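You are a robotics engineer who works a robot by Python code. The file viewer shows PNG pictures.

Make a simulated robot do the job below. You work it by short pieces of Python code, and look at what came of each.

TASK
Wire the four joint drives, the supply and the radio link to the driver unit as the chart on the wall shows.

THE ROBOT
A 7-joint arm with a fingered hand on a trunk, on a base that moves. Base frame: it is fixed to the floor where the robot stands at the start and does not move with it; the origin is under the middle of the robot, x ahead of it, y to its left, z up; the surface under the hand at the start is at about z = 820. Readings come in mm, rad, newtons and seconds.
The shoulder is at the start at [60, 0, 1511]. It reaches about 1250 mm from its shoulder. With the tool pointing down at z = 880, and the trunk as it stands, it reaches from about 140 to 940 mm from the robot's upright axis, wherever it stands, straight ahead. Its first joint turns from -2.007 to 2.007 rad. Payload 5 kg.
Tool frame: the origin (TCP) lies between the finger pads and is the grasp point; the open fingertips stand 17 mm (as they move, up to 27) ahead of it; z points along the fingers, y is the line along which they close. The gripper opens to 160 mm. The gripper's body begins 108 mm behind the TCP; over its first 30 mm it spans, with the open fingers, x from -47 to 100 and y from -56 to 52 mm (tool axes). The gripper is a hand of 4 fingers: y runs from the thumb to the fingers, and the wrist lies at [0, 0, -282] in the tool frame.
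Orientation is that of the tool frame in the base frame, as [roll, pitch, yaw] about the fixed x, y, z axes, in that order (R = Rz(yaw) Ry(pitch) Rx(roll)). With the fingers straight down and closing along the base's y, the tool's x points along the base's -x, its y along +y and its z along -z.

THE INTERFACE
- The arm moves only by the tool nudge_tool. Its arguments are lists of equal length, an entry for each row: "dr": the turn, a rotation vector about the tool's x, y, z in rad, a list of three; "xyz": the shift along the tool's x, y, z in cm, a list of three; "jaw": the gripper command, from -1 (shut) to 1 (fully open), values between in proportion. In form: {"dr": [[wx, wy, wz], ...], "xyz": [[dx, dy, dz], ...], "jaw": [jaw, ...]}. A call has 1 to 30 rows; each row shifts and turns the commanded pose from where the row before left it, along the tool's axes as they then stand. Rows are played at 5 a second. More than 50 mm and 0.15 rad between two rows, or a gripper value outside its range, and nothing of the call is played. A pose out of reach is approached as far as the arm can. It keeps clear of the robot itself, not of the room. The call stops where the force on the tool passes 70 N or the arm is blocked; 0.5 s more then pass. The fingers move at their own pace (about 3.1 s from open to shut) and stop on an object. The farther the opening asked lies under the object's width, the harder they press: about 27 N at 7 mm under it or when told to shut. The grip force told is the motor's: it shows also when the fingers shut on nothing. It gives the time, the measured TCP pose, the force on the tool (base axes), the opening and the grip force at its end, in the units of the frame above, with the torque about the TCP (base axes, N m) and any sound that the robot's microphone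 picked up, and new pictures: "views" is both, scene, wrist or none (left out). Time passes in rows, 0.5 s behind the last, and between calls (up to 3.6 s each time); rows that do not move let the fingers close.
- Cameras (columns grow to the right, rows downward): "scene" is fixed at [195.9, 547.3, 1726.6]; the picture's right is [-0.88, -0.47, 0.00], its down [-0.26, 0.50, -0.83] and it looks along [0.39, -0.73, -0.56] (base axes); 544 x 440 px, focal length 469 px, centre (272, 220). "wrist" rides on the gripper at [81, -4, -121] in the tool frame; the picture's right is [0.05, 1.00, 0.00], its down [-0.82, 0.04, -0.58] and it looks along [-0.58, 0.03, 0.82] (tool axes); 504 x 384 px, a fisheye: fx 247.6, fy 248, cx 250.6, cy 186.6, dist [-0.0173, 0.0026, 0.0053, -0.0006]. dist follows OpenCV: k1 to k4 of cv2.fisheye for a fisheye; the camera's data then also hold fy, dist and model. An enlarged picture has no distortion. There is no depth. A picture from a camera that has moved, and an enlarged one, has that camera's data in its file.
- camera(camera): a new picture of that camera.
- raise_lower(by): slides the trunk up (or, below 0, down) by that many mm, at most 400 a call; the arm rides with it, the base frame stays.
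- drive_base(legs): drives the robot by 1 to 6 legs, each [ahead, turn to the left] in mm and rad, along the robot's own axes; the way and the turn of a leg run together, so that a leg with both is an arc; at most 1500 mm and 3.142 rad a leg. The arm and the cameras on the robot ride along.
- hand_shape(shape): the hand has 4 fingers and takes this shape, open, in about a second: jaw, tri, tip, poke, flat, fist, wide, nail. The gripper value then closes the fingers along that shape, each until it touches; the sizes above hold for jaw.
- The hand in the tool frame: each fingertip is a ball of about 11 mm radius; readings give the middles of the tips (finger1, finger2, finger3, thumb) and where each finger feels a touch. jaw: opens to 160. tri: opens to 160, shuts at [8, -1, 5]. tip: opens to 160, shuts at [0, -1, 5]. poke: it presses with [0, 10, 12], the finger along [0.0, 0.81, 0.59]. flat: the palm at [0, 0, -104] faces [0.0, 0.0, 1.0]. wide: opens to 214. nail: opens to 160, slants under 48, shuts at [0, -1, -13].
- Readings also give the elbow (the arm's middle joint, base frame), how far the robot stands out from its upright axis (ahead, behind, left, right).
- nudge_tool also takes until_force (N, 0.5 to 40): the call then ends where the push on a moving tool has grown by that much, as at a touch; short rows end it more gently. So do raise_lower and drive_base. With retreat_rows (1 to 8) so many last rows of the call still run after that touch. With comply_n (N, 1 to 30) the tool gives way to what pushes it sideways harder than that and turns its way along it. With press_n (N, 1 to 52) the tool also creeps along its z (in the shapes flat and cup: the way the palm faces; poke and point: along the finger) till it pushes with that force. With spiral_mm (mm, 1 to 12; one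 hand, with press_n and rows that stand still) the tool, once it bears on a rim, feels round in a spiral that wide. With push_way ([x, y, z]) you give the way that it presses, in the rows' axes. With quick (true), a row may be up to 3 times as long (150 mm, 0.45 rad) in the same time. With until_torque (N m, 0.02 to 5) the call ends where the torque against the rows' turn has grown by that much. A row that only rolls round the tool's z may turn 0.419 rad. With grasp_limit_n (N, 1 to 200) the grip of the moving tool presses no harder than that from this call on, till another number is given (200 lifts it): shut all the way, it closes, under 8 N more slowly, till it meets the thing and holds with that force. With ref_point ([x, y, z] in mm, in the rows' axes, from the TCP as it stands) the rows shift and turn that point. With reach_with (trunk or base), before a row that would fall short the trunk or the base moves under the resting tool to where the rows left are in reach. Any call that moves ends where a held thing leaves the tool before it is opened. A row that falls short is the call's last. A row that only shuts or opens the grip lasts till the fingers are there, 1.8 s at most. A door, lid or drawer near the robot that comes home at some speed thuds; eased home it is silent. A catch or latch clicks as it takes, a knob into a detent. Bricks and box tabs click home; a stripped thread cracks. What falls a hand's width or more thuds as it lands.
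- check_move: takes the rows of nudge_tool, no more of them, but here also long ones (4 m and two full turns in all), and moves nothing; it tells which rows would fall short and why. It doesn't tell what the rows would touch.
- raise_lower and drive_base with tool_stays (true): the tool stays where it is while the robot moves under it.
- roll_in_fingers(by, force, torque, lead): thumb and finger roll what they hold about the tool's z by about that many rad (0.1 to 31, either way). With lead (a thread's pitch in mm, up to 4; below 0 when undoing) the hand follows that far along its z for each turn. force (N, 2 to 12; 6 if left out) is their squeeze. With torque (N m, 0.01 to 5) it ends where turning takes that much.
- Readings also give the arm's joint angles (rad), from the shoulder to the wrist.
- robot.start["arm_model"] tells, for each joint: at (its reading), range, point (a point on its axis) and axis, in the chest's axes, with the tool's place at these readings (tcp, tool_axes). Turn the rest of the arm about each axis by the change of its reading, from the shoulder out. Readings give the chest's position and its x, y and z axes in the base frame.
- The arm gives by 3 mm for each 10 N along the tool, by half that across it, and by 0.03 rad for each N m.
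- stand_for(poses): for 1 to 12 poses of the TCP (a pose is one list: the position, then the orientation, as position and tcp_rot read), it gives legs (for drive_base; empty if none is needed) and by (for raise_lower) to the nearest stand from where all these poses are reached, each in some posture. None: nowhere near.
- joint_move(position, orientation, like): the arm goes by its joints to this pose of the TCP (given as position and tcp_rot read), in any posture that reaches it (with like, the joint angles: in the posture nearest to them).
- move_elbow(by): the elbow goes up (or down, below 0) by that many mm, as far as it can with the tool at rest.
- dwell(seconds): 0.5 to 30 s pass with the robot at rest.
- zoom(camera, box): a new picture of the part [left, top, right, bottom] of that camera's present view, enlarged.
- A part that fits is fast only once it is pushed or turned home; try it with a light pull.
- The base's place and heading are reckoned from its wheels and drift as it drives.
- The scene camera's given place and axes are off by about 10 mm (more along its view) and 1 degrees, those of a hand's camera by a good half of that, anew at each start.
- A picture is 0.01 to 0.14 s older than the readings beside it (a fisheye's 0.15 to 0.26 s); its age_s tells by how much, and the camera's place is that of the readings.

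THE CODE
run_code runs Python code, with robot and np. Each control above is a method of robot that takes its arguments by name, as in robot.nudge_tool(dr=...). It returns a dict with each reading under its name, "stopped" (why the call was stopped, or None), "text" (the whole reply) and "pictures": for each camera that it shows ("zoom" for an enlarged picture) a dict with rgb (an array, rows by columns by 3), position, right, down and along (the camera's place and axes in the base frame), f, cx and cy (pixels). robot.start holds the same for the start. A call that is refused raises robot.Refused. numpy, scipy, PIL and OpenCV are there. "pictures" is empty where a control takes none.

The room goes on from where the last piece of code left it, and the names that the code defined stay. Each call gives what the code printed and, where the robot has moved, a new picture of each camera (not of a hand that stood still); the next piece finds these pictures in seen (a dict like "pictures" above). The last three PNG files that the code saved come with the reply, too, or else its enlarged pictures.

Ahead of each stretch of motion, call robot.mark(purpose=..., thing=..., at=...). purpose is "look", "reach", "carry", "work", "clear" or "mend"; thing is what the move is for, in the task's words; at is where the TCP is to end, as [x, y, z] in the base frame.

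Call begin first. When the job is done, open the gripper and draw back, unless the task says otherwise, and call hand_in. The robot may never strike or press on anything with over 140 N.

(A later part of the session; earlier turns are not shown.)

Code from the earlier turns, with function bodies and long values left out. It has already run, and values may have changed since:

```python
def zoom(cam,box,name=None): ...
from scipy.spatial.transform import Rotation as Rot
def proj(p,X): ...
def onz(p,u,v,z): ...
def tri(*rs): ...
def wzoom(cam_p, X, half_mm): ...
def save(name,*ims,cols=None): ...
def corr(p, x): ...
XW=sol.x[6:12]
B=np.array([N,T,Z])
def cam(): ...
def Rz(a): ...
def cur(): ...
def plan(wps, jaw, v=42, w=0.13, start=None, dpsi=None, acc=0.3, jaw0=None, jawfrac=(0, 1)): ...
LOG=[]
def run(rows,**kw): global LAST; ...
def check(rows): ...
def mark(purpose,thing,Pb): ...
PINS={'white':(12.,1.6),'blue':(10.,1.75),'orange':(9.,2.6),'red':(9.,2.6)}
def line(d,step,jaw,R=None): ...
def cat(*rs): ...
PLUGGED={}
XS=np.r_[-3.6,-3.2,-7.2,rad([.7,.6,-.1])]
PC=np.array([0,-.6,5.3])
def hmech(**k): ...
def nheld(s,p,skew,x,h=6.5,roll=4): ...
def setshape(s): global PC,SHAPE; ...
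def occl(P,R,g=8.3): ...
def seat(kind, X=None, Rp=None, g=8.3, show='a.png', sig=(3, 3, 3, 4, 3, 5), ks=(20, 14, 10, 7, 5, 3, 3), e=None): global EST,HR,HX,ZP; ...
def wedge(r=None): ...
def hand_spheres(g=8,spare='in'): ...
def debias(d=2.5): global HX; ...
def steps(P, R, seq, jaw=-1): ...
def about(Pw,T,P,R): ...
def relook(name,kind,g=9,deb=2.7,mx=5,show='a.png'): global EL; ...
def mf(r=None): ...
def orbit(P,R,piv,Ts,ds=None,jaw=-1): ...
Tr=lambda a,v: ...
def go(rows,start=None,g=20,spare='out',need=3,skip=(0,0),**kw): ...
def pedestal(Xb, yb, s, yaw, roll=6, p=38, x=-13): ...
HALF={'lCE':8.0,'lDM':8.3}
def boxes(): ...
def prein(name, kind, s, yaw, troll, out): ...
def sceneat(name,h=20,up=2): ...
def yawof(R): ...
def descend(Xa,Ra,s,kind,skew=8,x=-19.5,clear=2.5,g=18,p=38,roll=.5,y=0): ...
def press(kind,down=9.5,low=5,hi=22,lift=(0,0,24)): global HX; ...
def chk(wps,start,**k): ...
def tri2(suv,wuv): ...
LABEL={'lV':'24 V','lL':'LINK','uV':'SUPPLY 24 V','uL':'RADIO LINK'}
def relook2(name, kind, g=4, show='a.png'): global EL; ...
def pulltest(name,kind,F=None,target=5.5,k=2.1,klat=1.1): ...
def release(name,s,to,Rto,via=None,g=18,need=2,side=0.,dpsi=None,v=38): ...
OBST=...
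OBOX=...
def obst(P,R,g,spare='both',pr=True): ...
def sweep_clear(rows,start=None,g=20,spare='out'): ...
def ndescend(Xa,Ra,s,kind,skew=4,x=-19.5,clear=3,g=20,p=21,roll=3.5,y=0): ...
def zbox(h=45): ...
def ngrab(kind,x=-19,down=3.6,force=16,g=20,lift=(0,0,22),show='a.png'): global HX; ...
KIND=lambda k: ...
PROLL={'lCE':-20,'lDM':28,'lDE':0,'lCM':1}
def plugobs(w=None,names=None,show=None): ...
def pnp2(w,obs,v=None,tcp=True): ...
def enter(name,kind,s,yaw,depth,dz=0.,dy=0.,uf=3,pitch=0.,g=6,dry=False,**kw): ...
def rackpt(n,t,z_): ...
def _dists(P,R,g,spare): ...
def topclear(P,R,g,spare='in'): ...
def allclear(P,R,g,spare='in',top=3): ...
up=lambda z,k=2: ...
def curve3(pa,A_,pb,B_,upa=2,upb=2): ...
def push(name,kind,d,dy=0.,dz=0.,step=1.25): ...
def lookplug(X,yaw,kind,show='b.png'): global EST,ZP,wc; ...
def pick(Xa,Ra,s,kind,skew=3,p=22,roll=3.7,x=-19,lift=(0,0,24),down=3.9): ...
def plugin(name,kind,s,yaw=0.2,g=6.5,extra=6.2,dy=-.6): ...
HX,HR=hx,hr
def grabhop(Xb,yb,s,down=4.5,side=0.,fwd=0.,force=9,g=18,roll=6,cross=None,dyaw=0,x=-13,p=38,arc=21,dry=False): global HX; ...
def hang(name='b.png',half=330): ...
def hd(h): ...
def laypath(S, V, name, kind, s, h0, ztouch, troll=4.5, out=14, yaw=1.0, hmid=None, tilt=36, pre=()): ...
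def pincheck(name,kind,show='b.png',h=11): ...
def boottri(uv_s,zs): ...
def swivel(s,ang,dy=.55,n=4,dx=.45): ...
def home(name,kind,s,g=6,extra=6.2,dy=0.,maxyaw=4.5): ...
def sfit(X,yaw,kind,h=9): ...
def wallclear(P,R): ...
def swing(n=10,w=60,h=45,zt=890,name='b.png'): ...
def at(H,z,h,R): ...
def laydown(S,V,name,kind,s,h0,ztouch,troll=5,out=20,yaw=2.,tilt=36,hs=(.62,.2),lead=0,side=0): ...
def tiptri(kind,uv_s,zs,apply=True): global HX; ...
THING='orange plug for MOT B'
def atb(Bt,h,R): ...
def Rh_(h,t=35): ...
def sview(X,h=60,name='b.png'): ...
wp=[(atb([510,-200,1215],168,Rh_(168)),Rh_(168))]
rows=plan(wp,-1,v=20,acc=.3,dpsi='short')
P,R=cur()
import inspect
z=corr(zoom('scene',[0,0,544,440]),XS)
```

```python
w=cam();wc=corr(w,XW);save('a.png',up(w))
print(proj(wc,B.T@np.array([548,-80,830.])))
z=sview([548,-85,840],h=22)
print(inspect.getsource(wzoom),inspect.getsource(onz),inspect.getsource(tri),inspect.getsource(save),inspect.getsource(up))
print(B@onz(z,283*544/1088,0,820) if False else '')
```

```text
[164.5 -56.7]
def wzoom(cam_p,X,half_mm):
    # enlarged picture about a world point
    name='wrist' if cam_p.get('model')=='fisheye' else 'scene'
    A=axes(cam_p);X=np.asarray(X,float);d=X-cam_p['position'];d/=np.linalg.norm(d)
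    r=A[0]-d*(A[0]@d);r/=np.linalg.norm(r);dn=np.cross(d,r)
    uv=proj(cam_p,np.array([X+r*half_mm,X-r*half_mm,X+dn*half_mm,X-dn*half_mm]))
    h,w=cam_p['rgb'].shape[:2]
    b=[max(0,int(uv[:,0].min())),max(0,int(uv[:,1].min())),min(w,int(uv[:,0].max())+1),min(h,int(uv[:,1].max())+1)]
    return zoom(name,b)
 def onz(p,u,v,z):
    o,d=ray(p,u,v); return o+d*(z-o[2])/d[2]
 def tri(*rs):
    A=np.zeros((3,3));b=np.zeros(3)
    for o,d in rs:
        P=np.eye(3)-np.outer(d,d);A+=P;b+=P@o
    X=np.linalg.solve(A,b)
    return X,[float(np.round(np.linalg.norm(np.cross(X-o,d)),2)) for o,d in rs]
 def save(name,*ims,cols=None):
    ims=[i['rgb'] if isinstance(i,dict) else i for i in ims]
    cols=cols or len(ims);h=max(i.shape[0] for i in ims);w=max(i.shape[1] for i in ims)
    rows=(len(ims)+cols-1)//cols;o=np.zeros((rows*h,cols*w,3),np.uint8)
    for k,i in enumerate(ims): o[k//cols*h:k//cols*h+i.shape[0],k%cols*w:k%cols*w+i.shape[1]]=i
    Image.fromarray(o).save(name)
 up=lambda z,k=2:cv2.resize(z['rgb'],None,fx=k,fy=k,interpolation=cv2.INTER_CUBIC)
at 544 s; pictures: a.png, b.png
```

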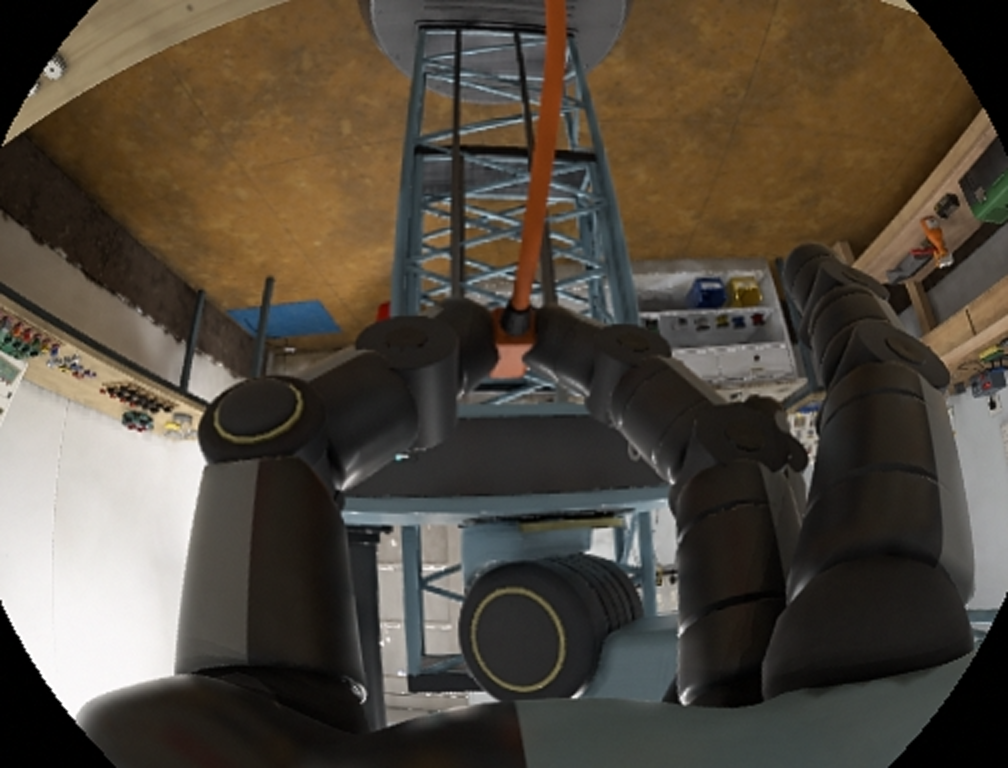

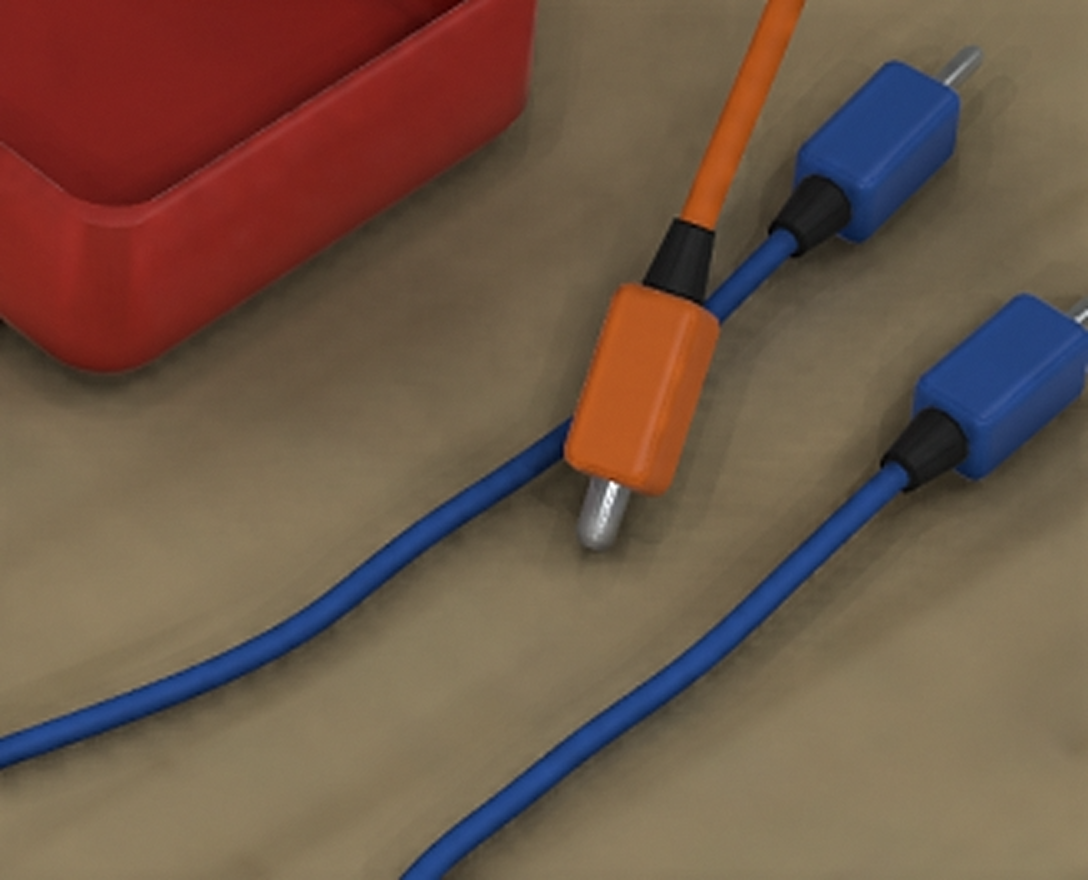

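```python
pin=B@onz(z,597/2,540/2,822.5);print(pin)
h=166;R=Rh_(h,35);print(yawof(R@HR))
Pt=at(pin+[0,-6,0],1278,h,R)
mark('carry',THING,Pt)
rows=plan([(Pt,R)],-1,v=22,acc=.2,dpsi='short')
r=go(rows,g=8,spare='in',grasp_limit_n=27)
hang('a.png');S=swing(5)
```

```text
[544.8 -91.5 822.5]
165.45420564403605
path clearance [324, 325, 325, 325, 325, 326, 326, 326, 326, 326] things min 351 at row 0
t 546.5 P [ 496.2  -86.2 1281.6] psi 170.2 F [-0.8 -0.2 -0.2] gap 7.4 12.1 q [ 0.65  1.27  1.74  2.15  2.51 -1.66 -0.04] ch 1356.7 stopped: None
   > touch: [-, [-1.3, 7.0, 4.8], -, [-0.8, -6.1, 4.0]]
   > joints allow a turn about the tool's z of: [3.491, -3.316]
hang line [ 546.6  -98.9 1277.9] [186.5 191. ]
at 547 s; pictures: scene, wrist, a.png, b.png
```

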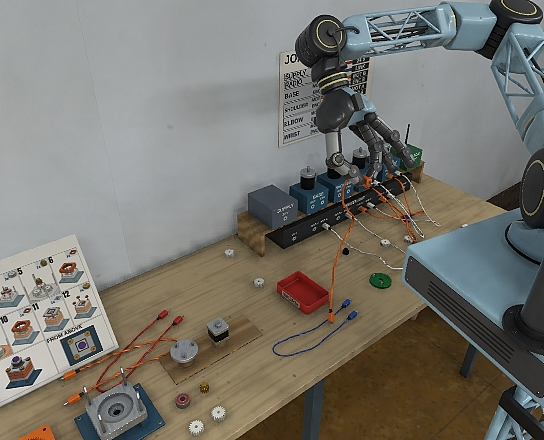

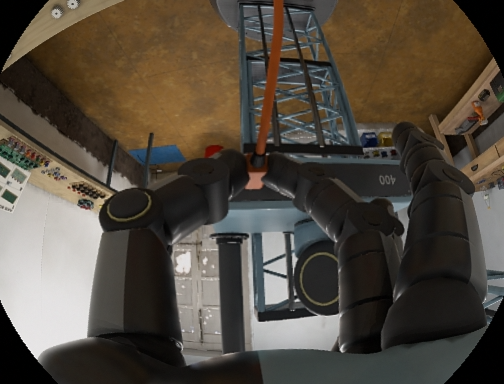

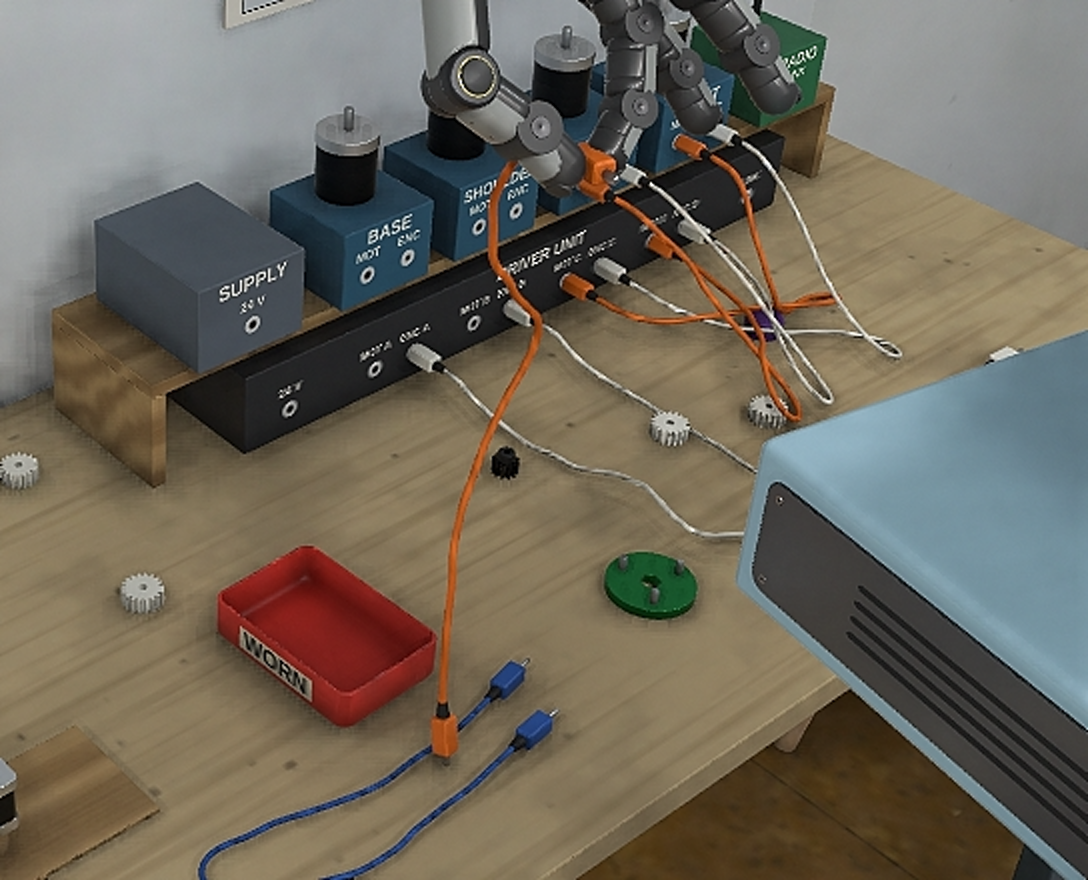

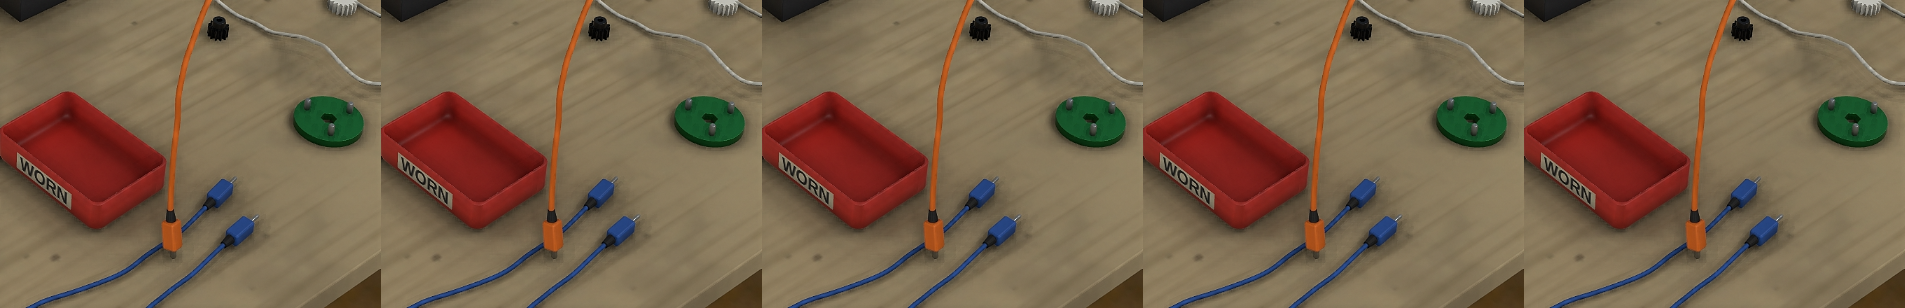

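```python
def crane(H1,z1,h1,ztop,lead=3,v=36,T=6.3,hfrac=(0,1),bow=0.,nd=5,off=55,start=None):
    # carry with the hang line under ramps of one swing period
    P0,R0=start or cur();h0=yawof(R0@HR);h0+=round((h1-h0)/360)*360 if abs(h1-h0)>270 else 0
    H0=P0+R0@PC-off*hd(h0);z0=H0[2];H1=np.r_[H1[:2],z0];L=np.linalg.norm(H1-H0)
    n=int(np.ceil(L/v+T));tt=(np.arange(n*20)+.5)/20;sp=np.minimum(1,np.minimum(tt,n-tt)/T);f=np.r_[np.zeros(lead),(np.cumsum(sp)/sp.sum())[19::20]];N=len(f)
    sm=lambda x:(1-np.cos(np.pi*np.clip(x,0,1)))/2
    k=np.arange(1,N+1);zz=z0+(ztop-z0)*sm(k/(lead+3))+(z1-ztop)*sm((k-(N-nd))/nd);hh=h0+(h1-h0)*np.clip((f-hfrac[0])/(hfrac[1]-hfrac[0]),0,1)
    rows=dict(dr=[],xyz=[],jaw=[]);p,R=P0,R0
    for fi,z_,h_ in zip(f,zz,hh):
        R2=Rz(h_-h0)@R0;H=H0+(H1-H0)*fi+[bow*4*fi*(1-fi),0,0];p2=np.r_[H[:2],z_]+off*hd(h_)-R2@PC
        rows['xyz'].append((R.T@(p2-p)/10).tolist());rows['dr'].append(Rot.from_matrix(R.T@R2).as_rotvec().tolist());rows['jaw'].append(-1);p,R=p2,R2
    print(N,'rows, max step %.0f mm %.3f rad'%(10*np.linalg.norm(rows['xyz'],axis=1).max(),np.linalg.norm(rows['dr'],axis=1).max()))
    return rows,(p,R)
S_=np.array([540.,-700]);V_=np.array([605.,-428])
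rows,e=crane(S_,1340,75,1375,hfrac=(.1,1))
dn=line([0,0,-60],7.5,-1,e[1])
print(e[0]);check(cat(rows,dn));sweep_clear(cat(rows,dn),None,8,'in')
```

```text
26 rows, max step 36 mm 0.106 rad
[ 553.4 -649.8 1344.4]
34 rows: every row is in reach
fingertips at the last pose, as now bent (base frame): [[142.0, -784.0, 1270.0], [225.0, -809.0, 1281.0], [171.0, -744.0, 1305.0], [247.0, -826.0, 1282.0]]
path clearance [325, 325, 325, 325, 325, 325, 325, 325, 326, 328, 331, 335, 341, 347, 355, 363, 372, 382, 393, 404, 413, 411, 410, 410, 410, 409, 409, 409, 409, 406, 401, 396, 391, 386] things min 418 at row 0
at 547 s; pictures: scene, wrist
```

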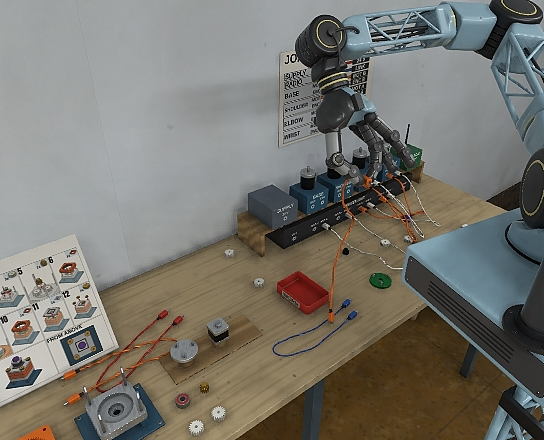

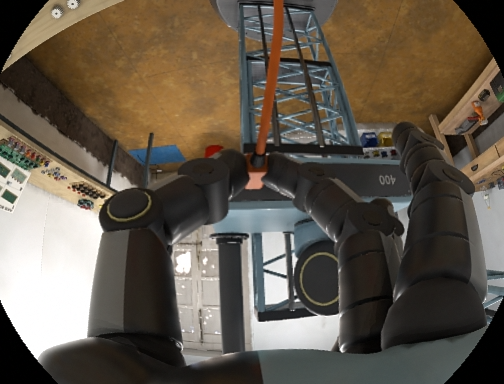

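```python
mark('carry',THING,e[0])
r=run(rows,grasp_limit_n=27)
hang('a.png');w=cam();save('b.png',up(w))
```

```text
t 552.6 P [ 549.4 -650.4 1344.9] psi 79.0 F [-0.1  0.  -0.2] gap 7.4 11.8 q [ 1.59  1.33  1.76  1.56  2.44 -1.78  0.14] ch 1355.1 stopped: None
   > touch: [-, [-0.5, 6.2, 4.9], -, [0.4, -7.2, 4.5]]
   > joints allow a turn about the tool's z of: [3.142, -3.316]
at 554 s; pictures: scene, wrist, a.png, b.png
```

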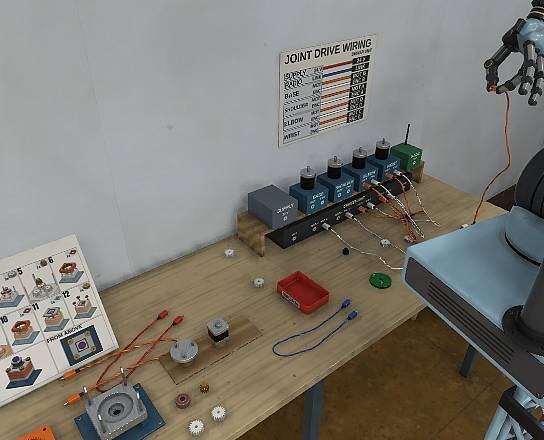

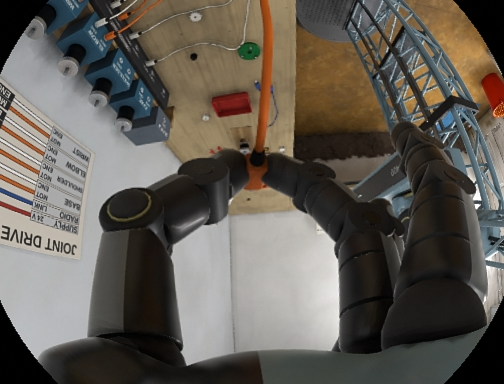

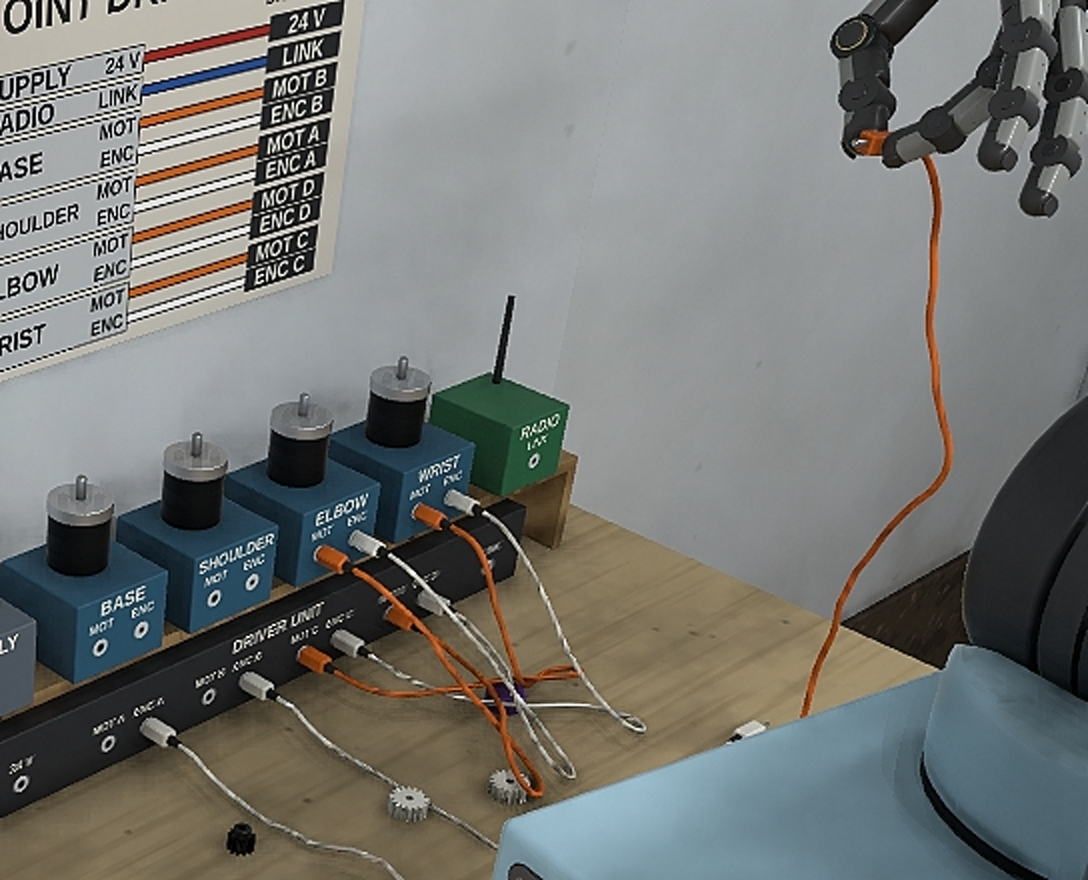

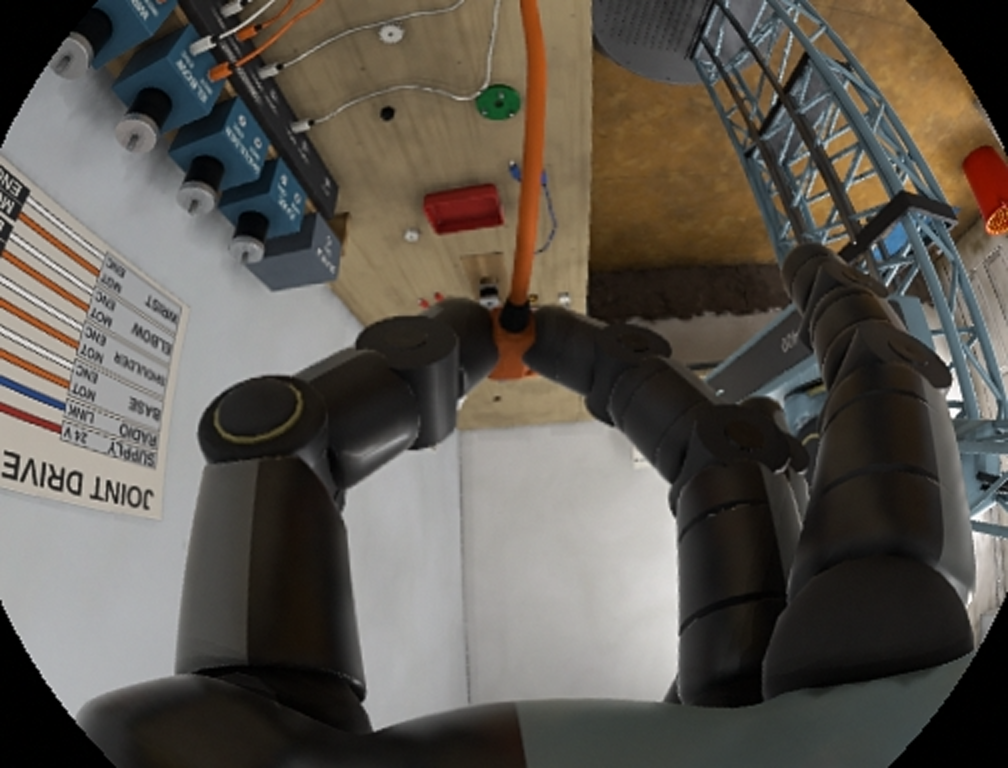

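```python
S=swing(10,w=40,h=45,zt=960)
for zz in (1340,1100,950,900,860,820): print(zz,proj(S[0],B.T@np.array([535,-703,zz]))*.7)
```

```text
hang line [ 535.7 -700.5 1341. ] [180.1 192.2]
1340 [ 302.1 -218.5]
1100 [222.2  54.9]
950 [179.6 200.9]
900 [166.4 246. ]
860 [156.2 280.9]
820 [146.3 314.8]
at 555 s; pictures: b.png
```

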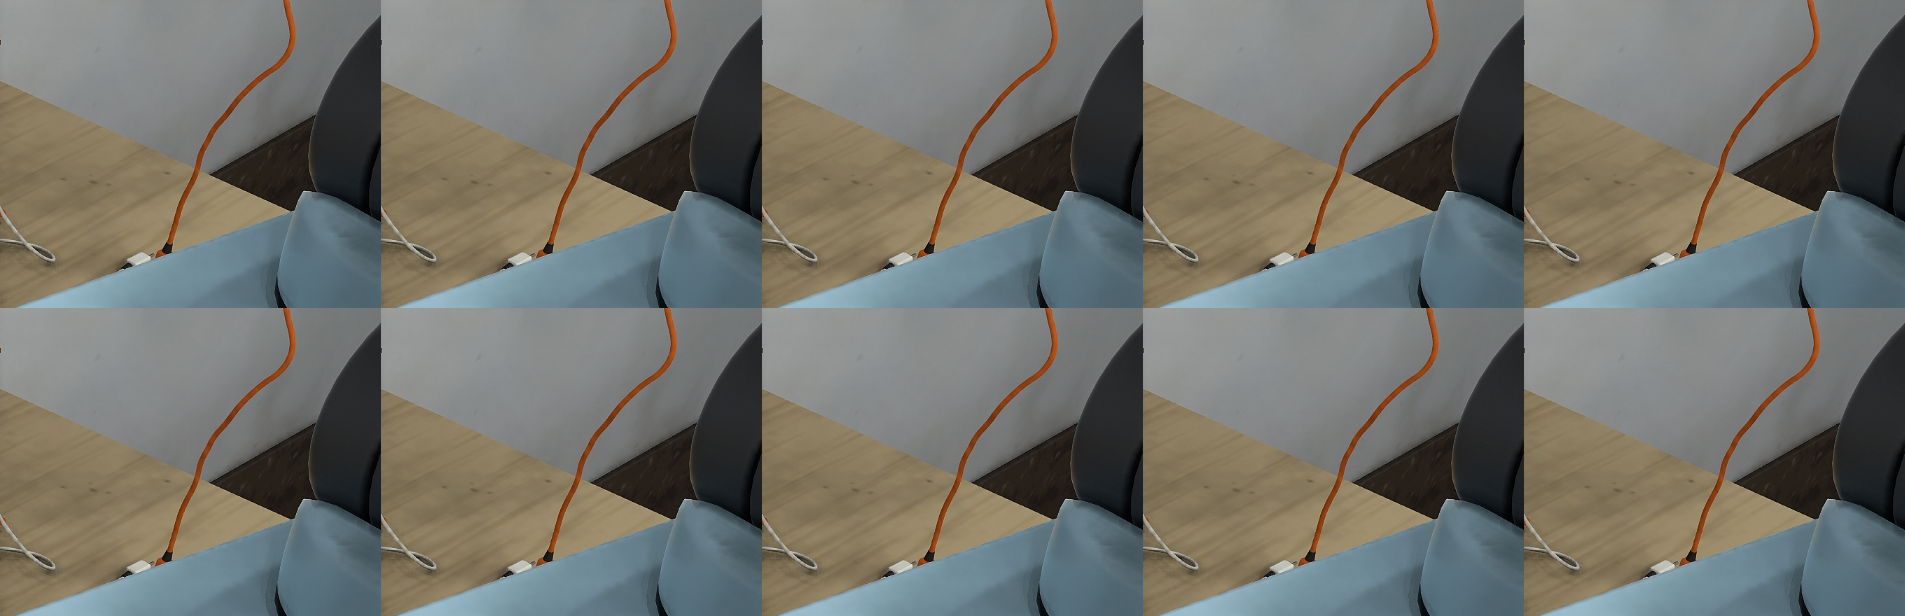

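```python
z=sview([560,-765,850],h=12)
for zz in (850,862,875,898): print(zz,B@onz(S[0],166/.7,249/.7,zz))
print(B@onz(S[0],139/.7,259/.7,827))
hang('a.png')
```

```text
850 [ 567.2 -775.2  850. ]
862 [ 558.8 -756.7  862. ]
875 [ 549.8 -736.7  875. ]
898 [ 533.7 -701.2  898. ]
[ 589.7 -772.6  827. ]
at 555 s; pictures: b.png, a.png
```

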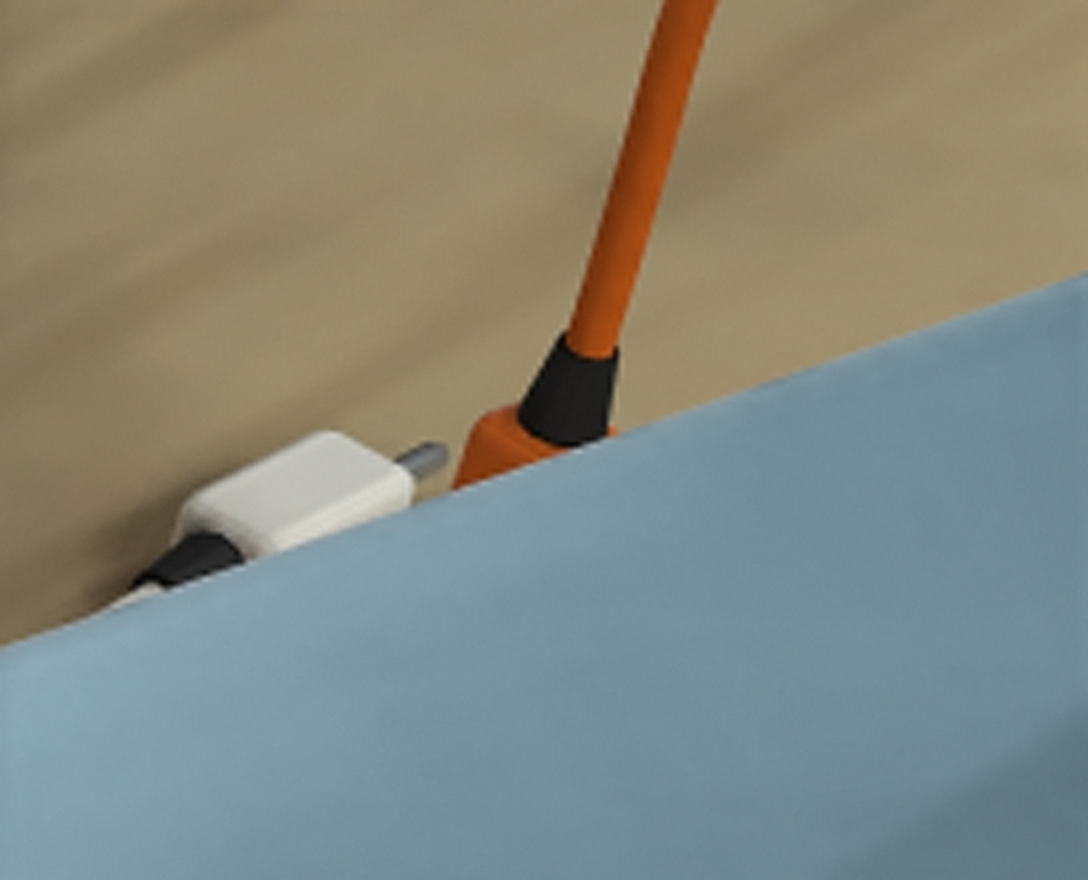

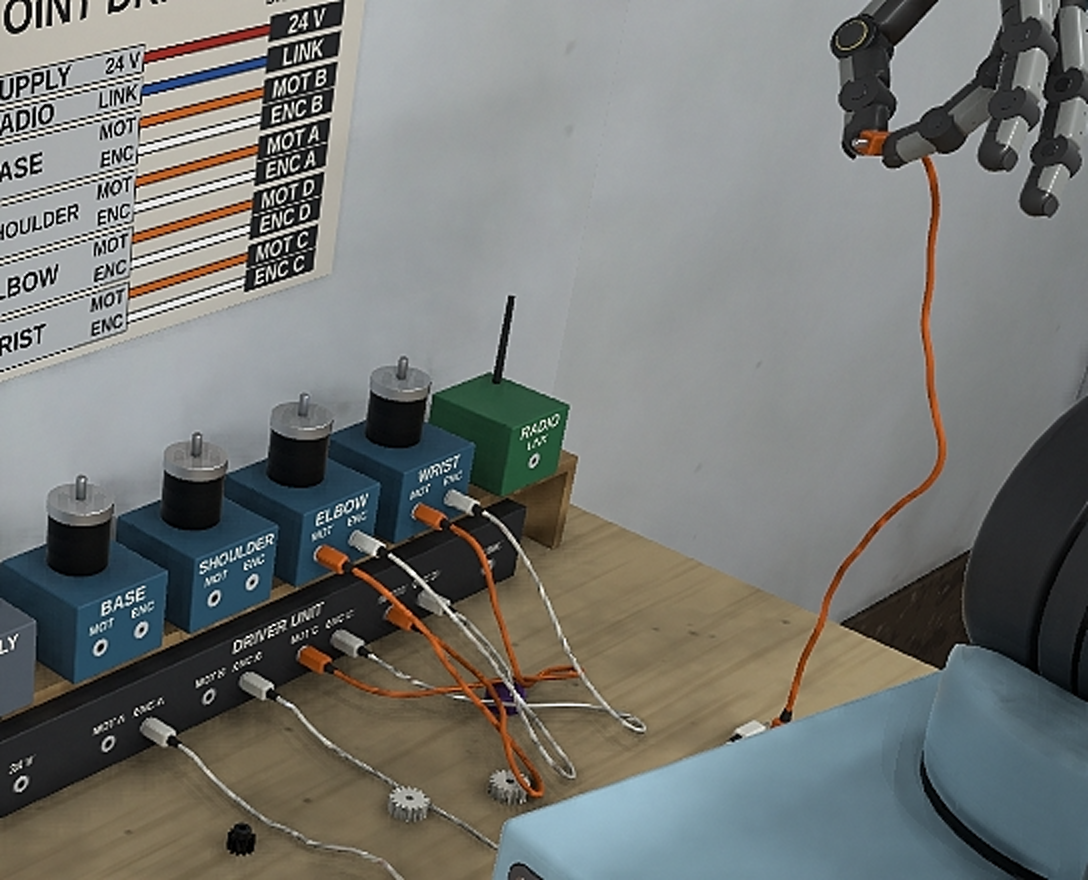

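```python
P,R=cur();mark('carry',THING,P+[3,4,-36])
r=run(line([3,4,-36],7.5,-1,R),grasp_limit_n=27)
z=sview([560,-765,850],h=12);hang('a.png')
```

```text
t 556.1 P [ 553.  -645.8 1308.3] psi 79.0 F [0. 0. 0.] gap 7.4 12.1 q [ 1.59  1.36  1.72  1.59  2.4  -1.74  0.13] ch 1355.1 stopped: None
   > touch: [-, [0.5, 5.6, 4.6], -, [0.3, -6.6, 4.0]]
   > joints allow a turn about the tool's z of: [3.316, -3.316]
at 557 s; pictures: scene, wrist, b.png, a.png
```

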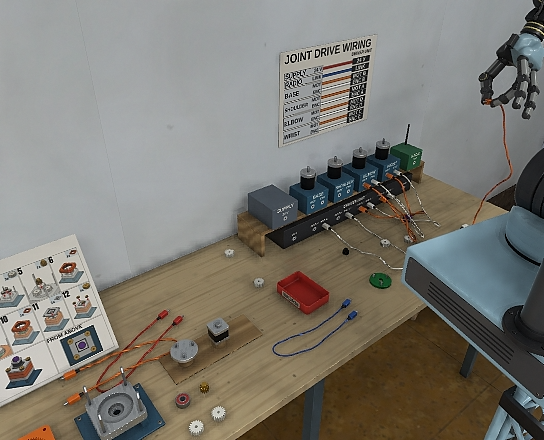

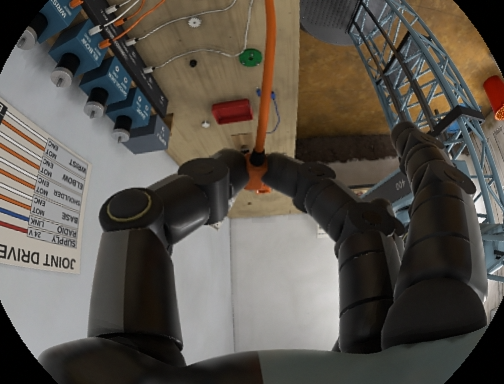

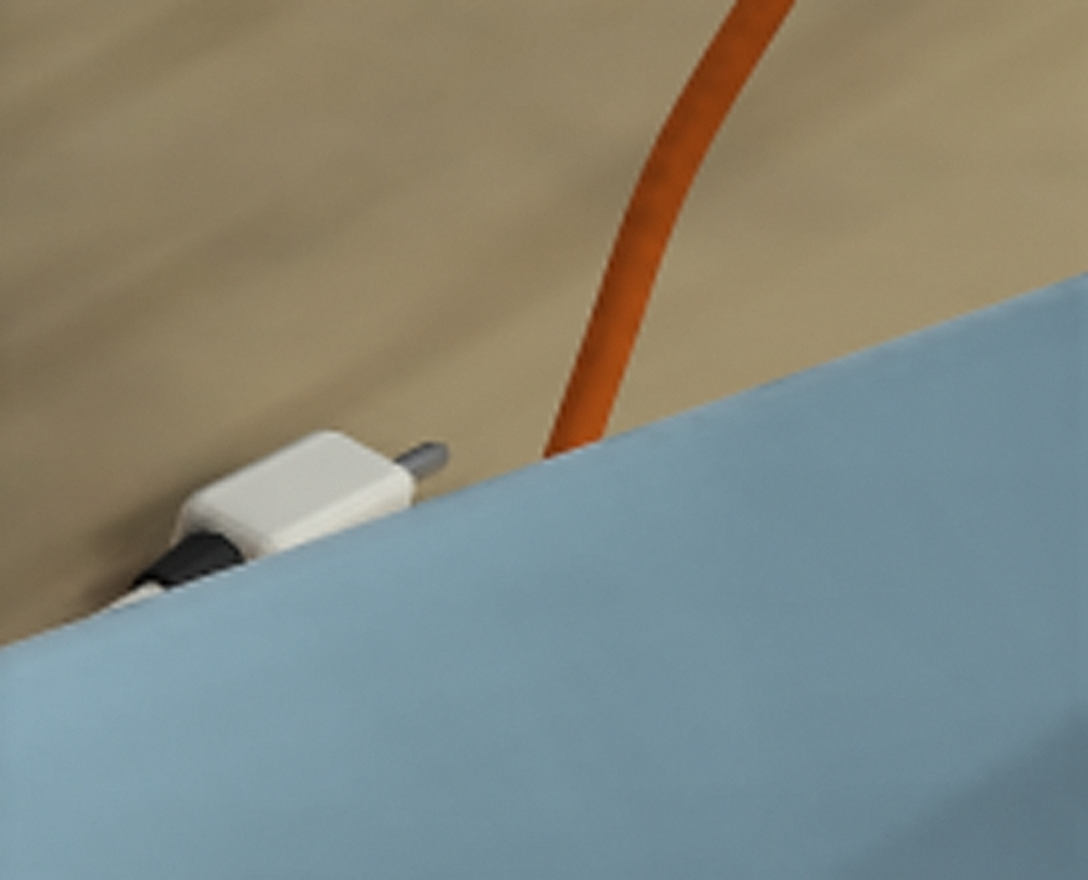

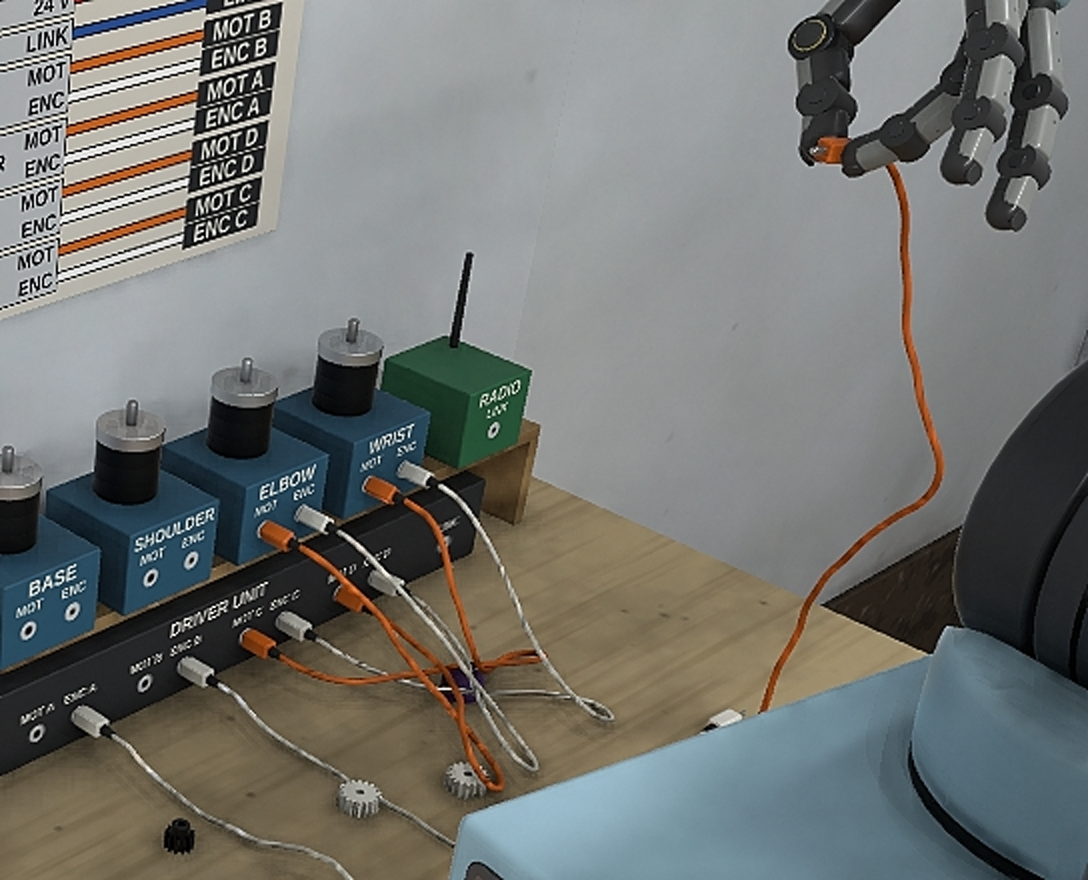

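```python
rows,Pt=laydown(np.array([542.,-712]),np.array([605.,-430]),'lBM','orange',1,79,1322,troll=4.5,out=20,yaw=2.5,tilt=35,lead=8)
mark('carry',THING,Pt)
r=go(rows,g=7,spare='in',need=1.5,grasp_limit_n=27)
F0=mf();X,Rp=relook('lBM','orange',g=7,deb=0)
zs=pincheck('lBM','orange');z=corr(zoom('scene',[300,150,480,295]),XS);save('c.png',up(z))
```

```text
[[569, -585, 1281], [586, -507, 1228], [608, -409, 1131], [641, -351, 1036], [710, -388, 969], [775, -424, 909], [811, -442, 861], [823, -442, 849]]
path clearance [401, 396, 390, 381, 368, 355, 343, 331, 320, 310, 296, 282, 269, 255, 243, 232, 222, 210, 192, 173, 156, 145, 135, 125, 113, 102, 92, 80, 65, 48, 30, 15, 7, 3] things min 19 at row 30
34 rows: every row is in reach
fingertips at the last pose, as now bent (base frame): [[575.0, -644.0, 836.0], [575.0, -730.0, 847.0], [621.0, -660.0, 871.0], [566.0, -756.0, 847.0]]
t 561.1 P [ 622.1 -369.  1082. ] psi 78.2 F [-0.8 -0.2 -0.6] gap 6.7 18.2 q [ 1.42  1.53  1.45  2.1   2.11 -1.15  0.54] ch 1356.4 stopped: None
   > touch: [-, [-0.2, 6.5, 5.2], -, [0.0, -6.1, 4.2]]
   > joints allow a turn about the tool's z of: [2.967, -2.618]
t 565.3 P [ 823.4 -440.9  850.5] psi 6.4 F [ 0.7  0.3 -0.6] gap 7.7 12.3 q [ 1.23  1.8   1.16  1.88  0.92 -0.68  2.2 ] ch 1360.0 stopped: None
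   > touch: [-, [-0.9, 6.1, 5.5], -, [0.0, -6.8, 4.4]]
   > joints allow a turn about the tool's z of: [0.349, -6.283]
   mean F (bench) [ 0.7  0.3 -0.6]
pnp ['lAM', 'uSE', 'uSM'] cost 1.8 shift [-1.  -0.9 -0.7] turn [0.23 0.15 0.04]
plug [ 844.8 -439.   847.5] rpy [ 1.3 -9.7  4.7] | pinch in plug axes [-18.5  -1.3   1.3] tool y in plug axes (skew,roll) 2.5 3.8 tilt 25.9 | tool [ 823.4 -442.1  850. ]
tip-socket [-19.5   0.9   4.7] face gap 28.9
at 565 s; pictures: scene, wrist, a.png, b.png, c.png
```

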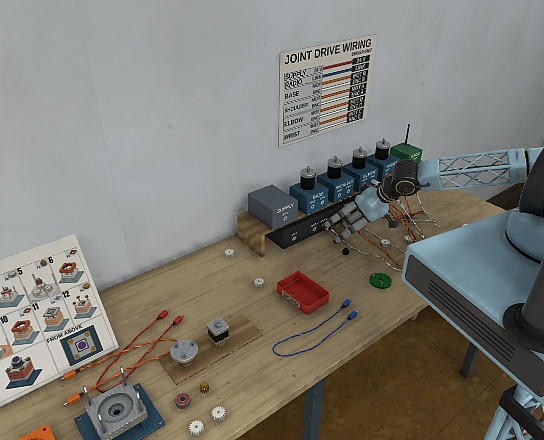

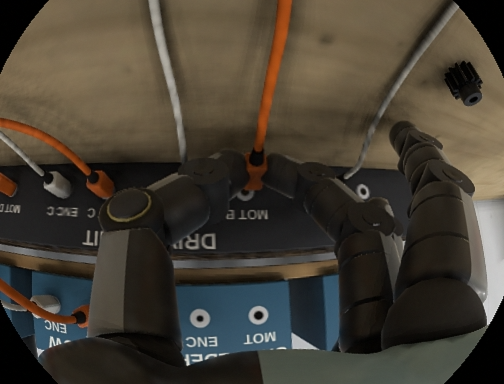

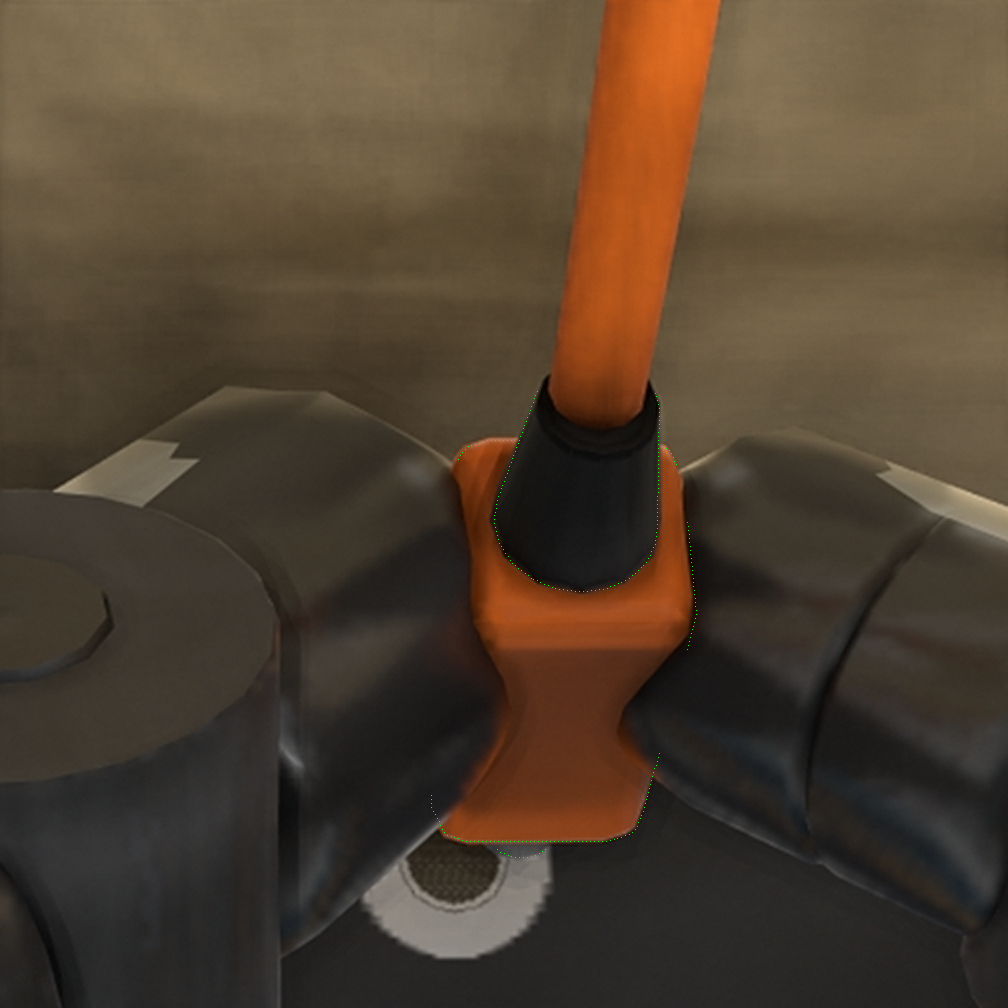

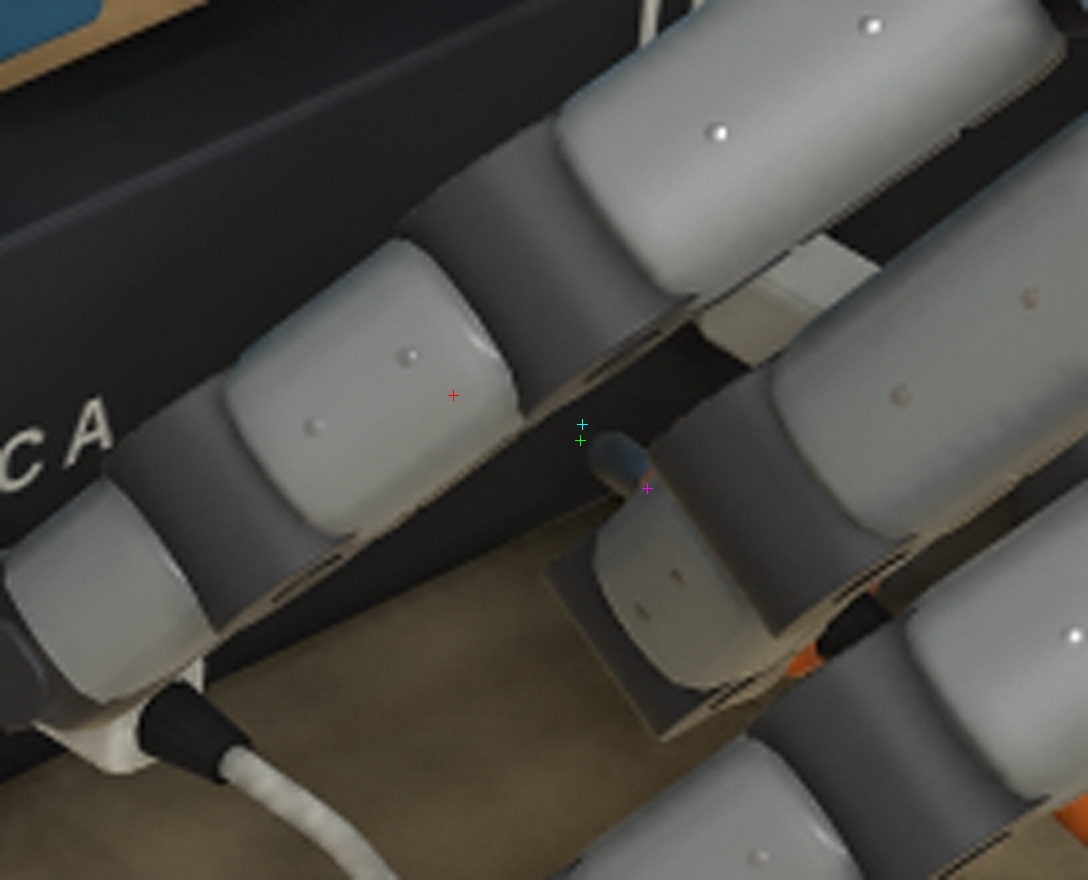

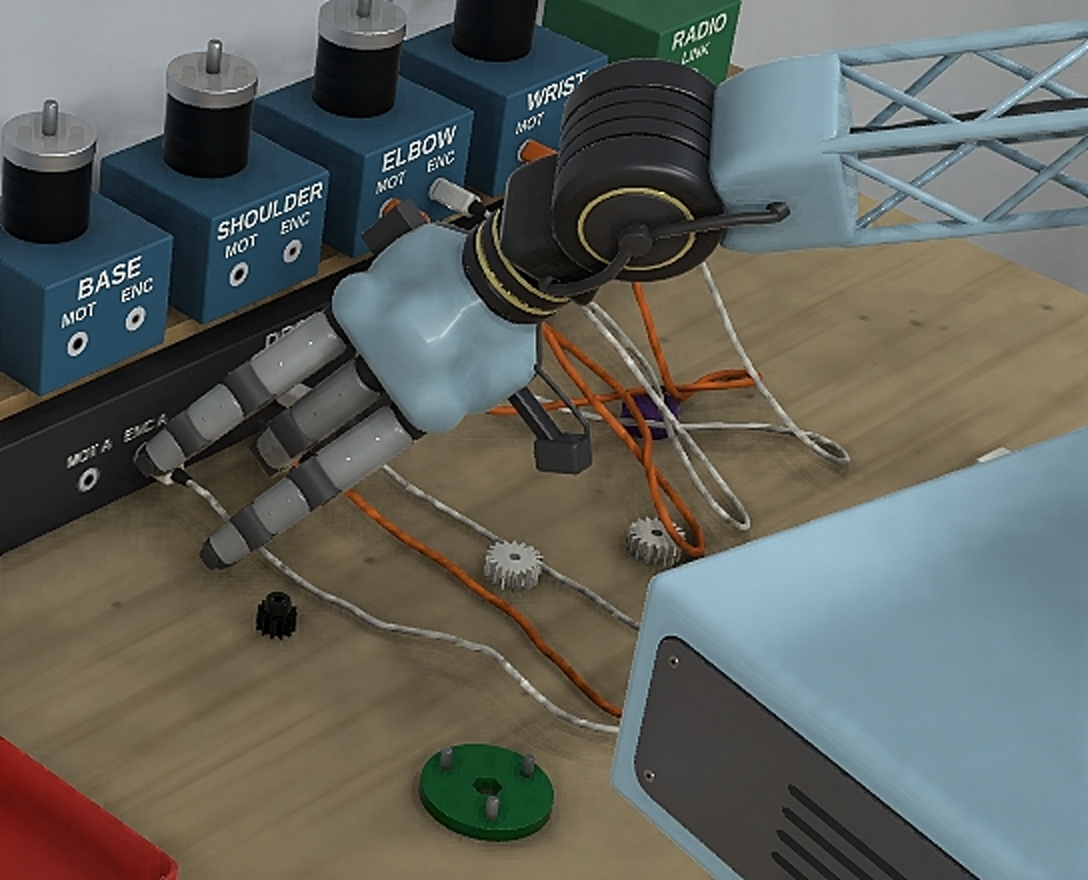

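```python
tiptri('orange',(593,445),zs)
for pt in (0,-2,-4):
    enter('lBM','orange',1,2.5,4,pitch=pt,g=6,dry=True)
for l in LOG[-3:]: print(l['fingertips'])
```

```text
tip by two cameras [ 852.5 -438.5  849.4] [0.19, 0.19] model [ 854.1 -438.3  849.1] along ray -1.6
at the mouth: sparenail/driver -6.2, spare/driver -5.4, th/PlBE -0.9 | home: sparenail/driver -11.7, spare/driver -10.9, th/PlBE -1.1
at the mouth: sparenail/driver -5.6, spare/driver -4.6, th/PlBE -1.6 | home: sparenail/driver -11.1, spare/driver -10.1, th/PlBE -1.9
at the mouth: sparenail/driver -5.0, spare/driver -3.8, th/PlBE -2.1 | home: sparenail/driver -10.5, spare/driver -9.3, th/PlBE -2.6
[[29.7, 92.5, 4.5], [0.3, 12.8, 4.1], [-30.4, 93.8, 4.1], [-0.9, -15.1, 3.0]]
[[30.4, 94.4, 4.5], [0.3, 11.4, 5.1], [-29.1, 94.6, 4.6], [0.1, -13.6, 3.5]]
[[29.7, 91.2, 5.7], [0.0, 12.0, 5.1], [-30.1, 91.9, 4.8], [-0.4, -14.8, 2.7]]
at 565 s; pictures: none, as the robot has not moved
```

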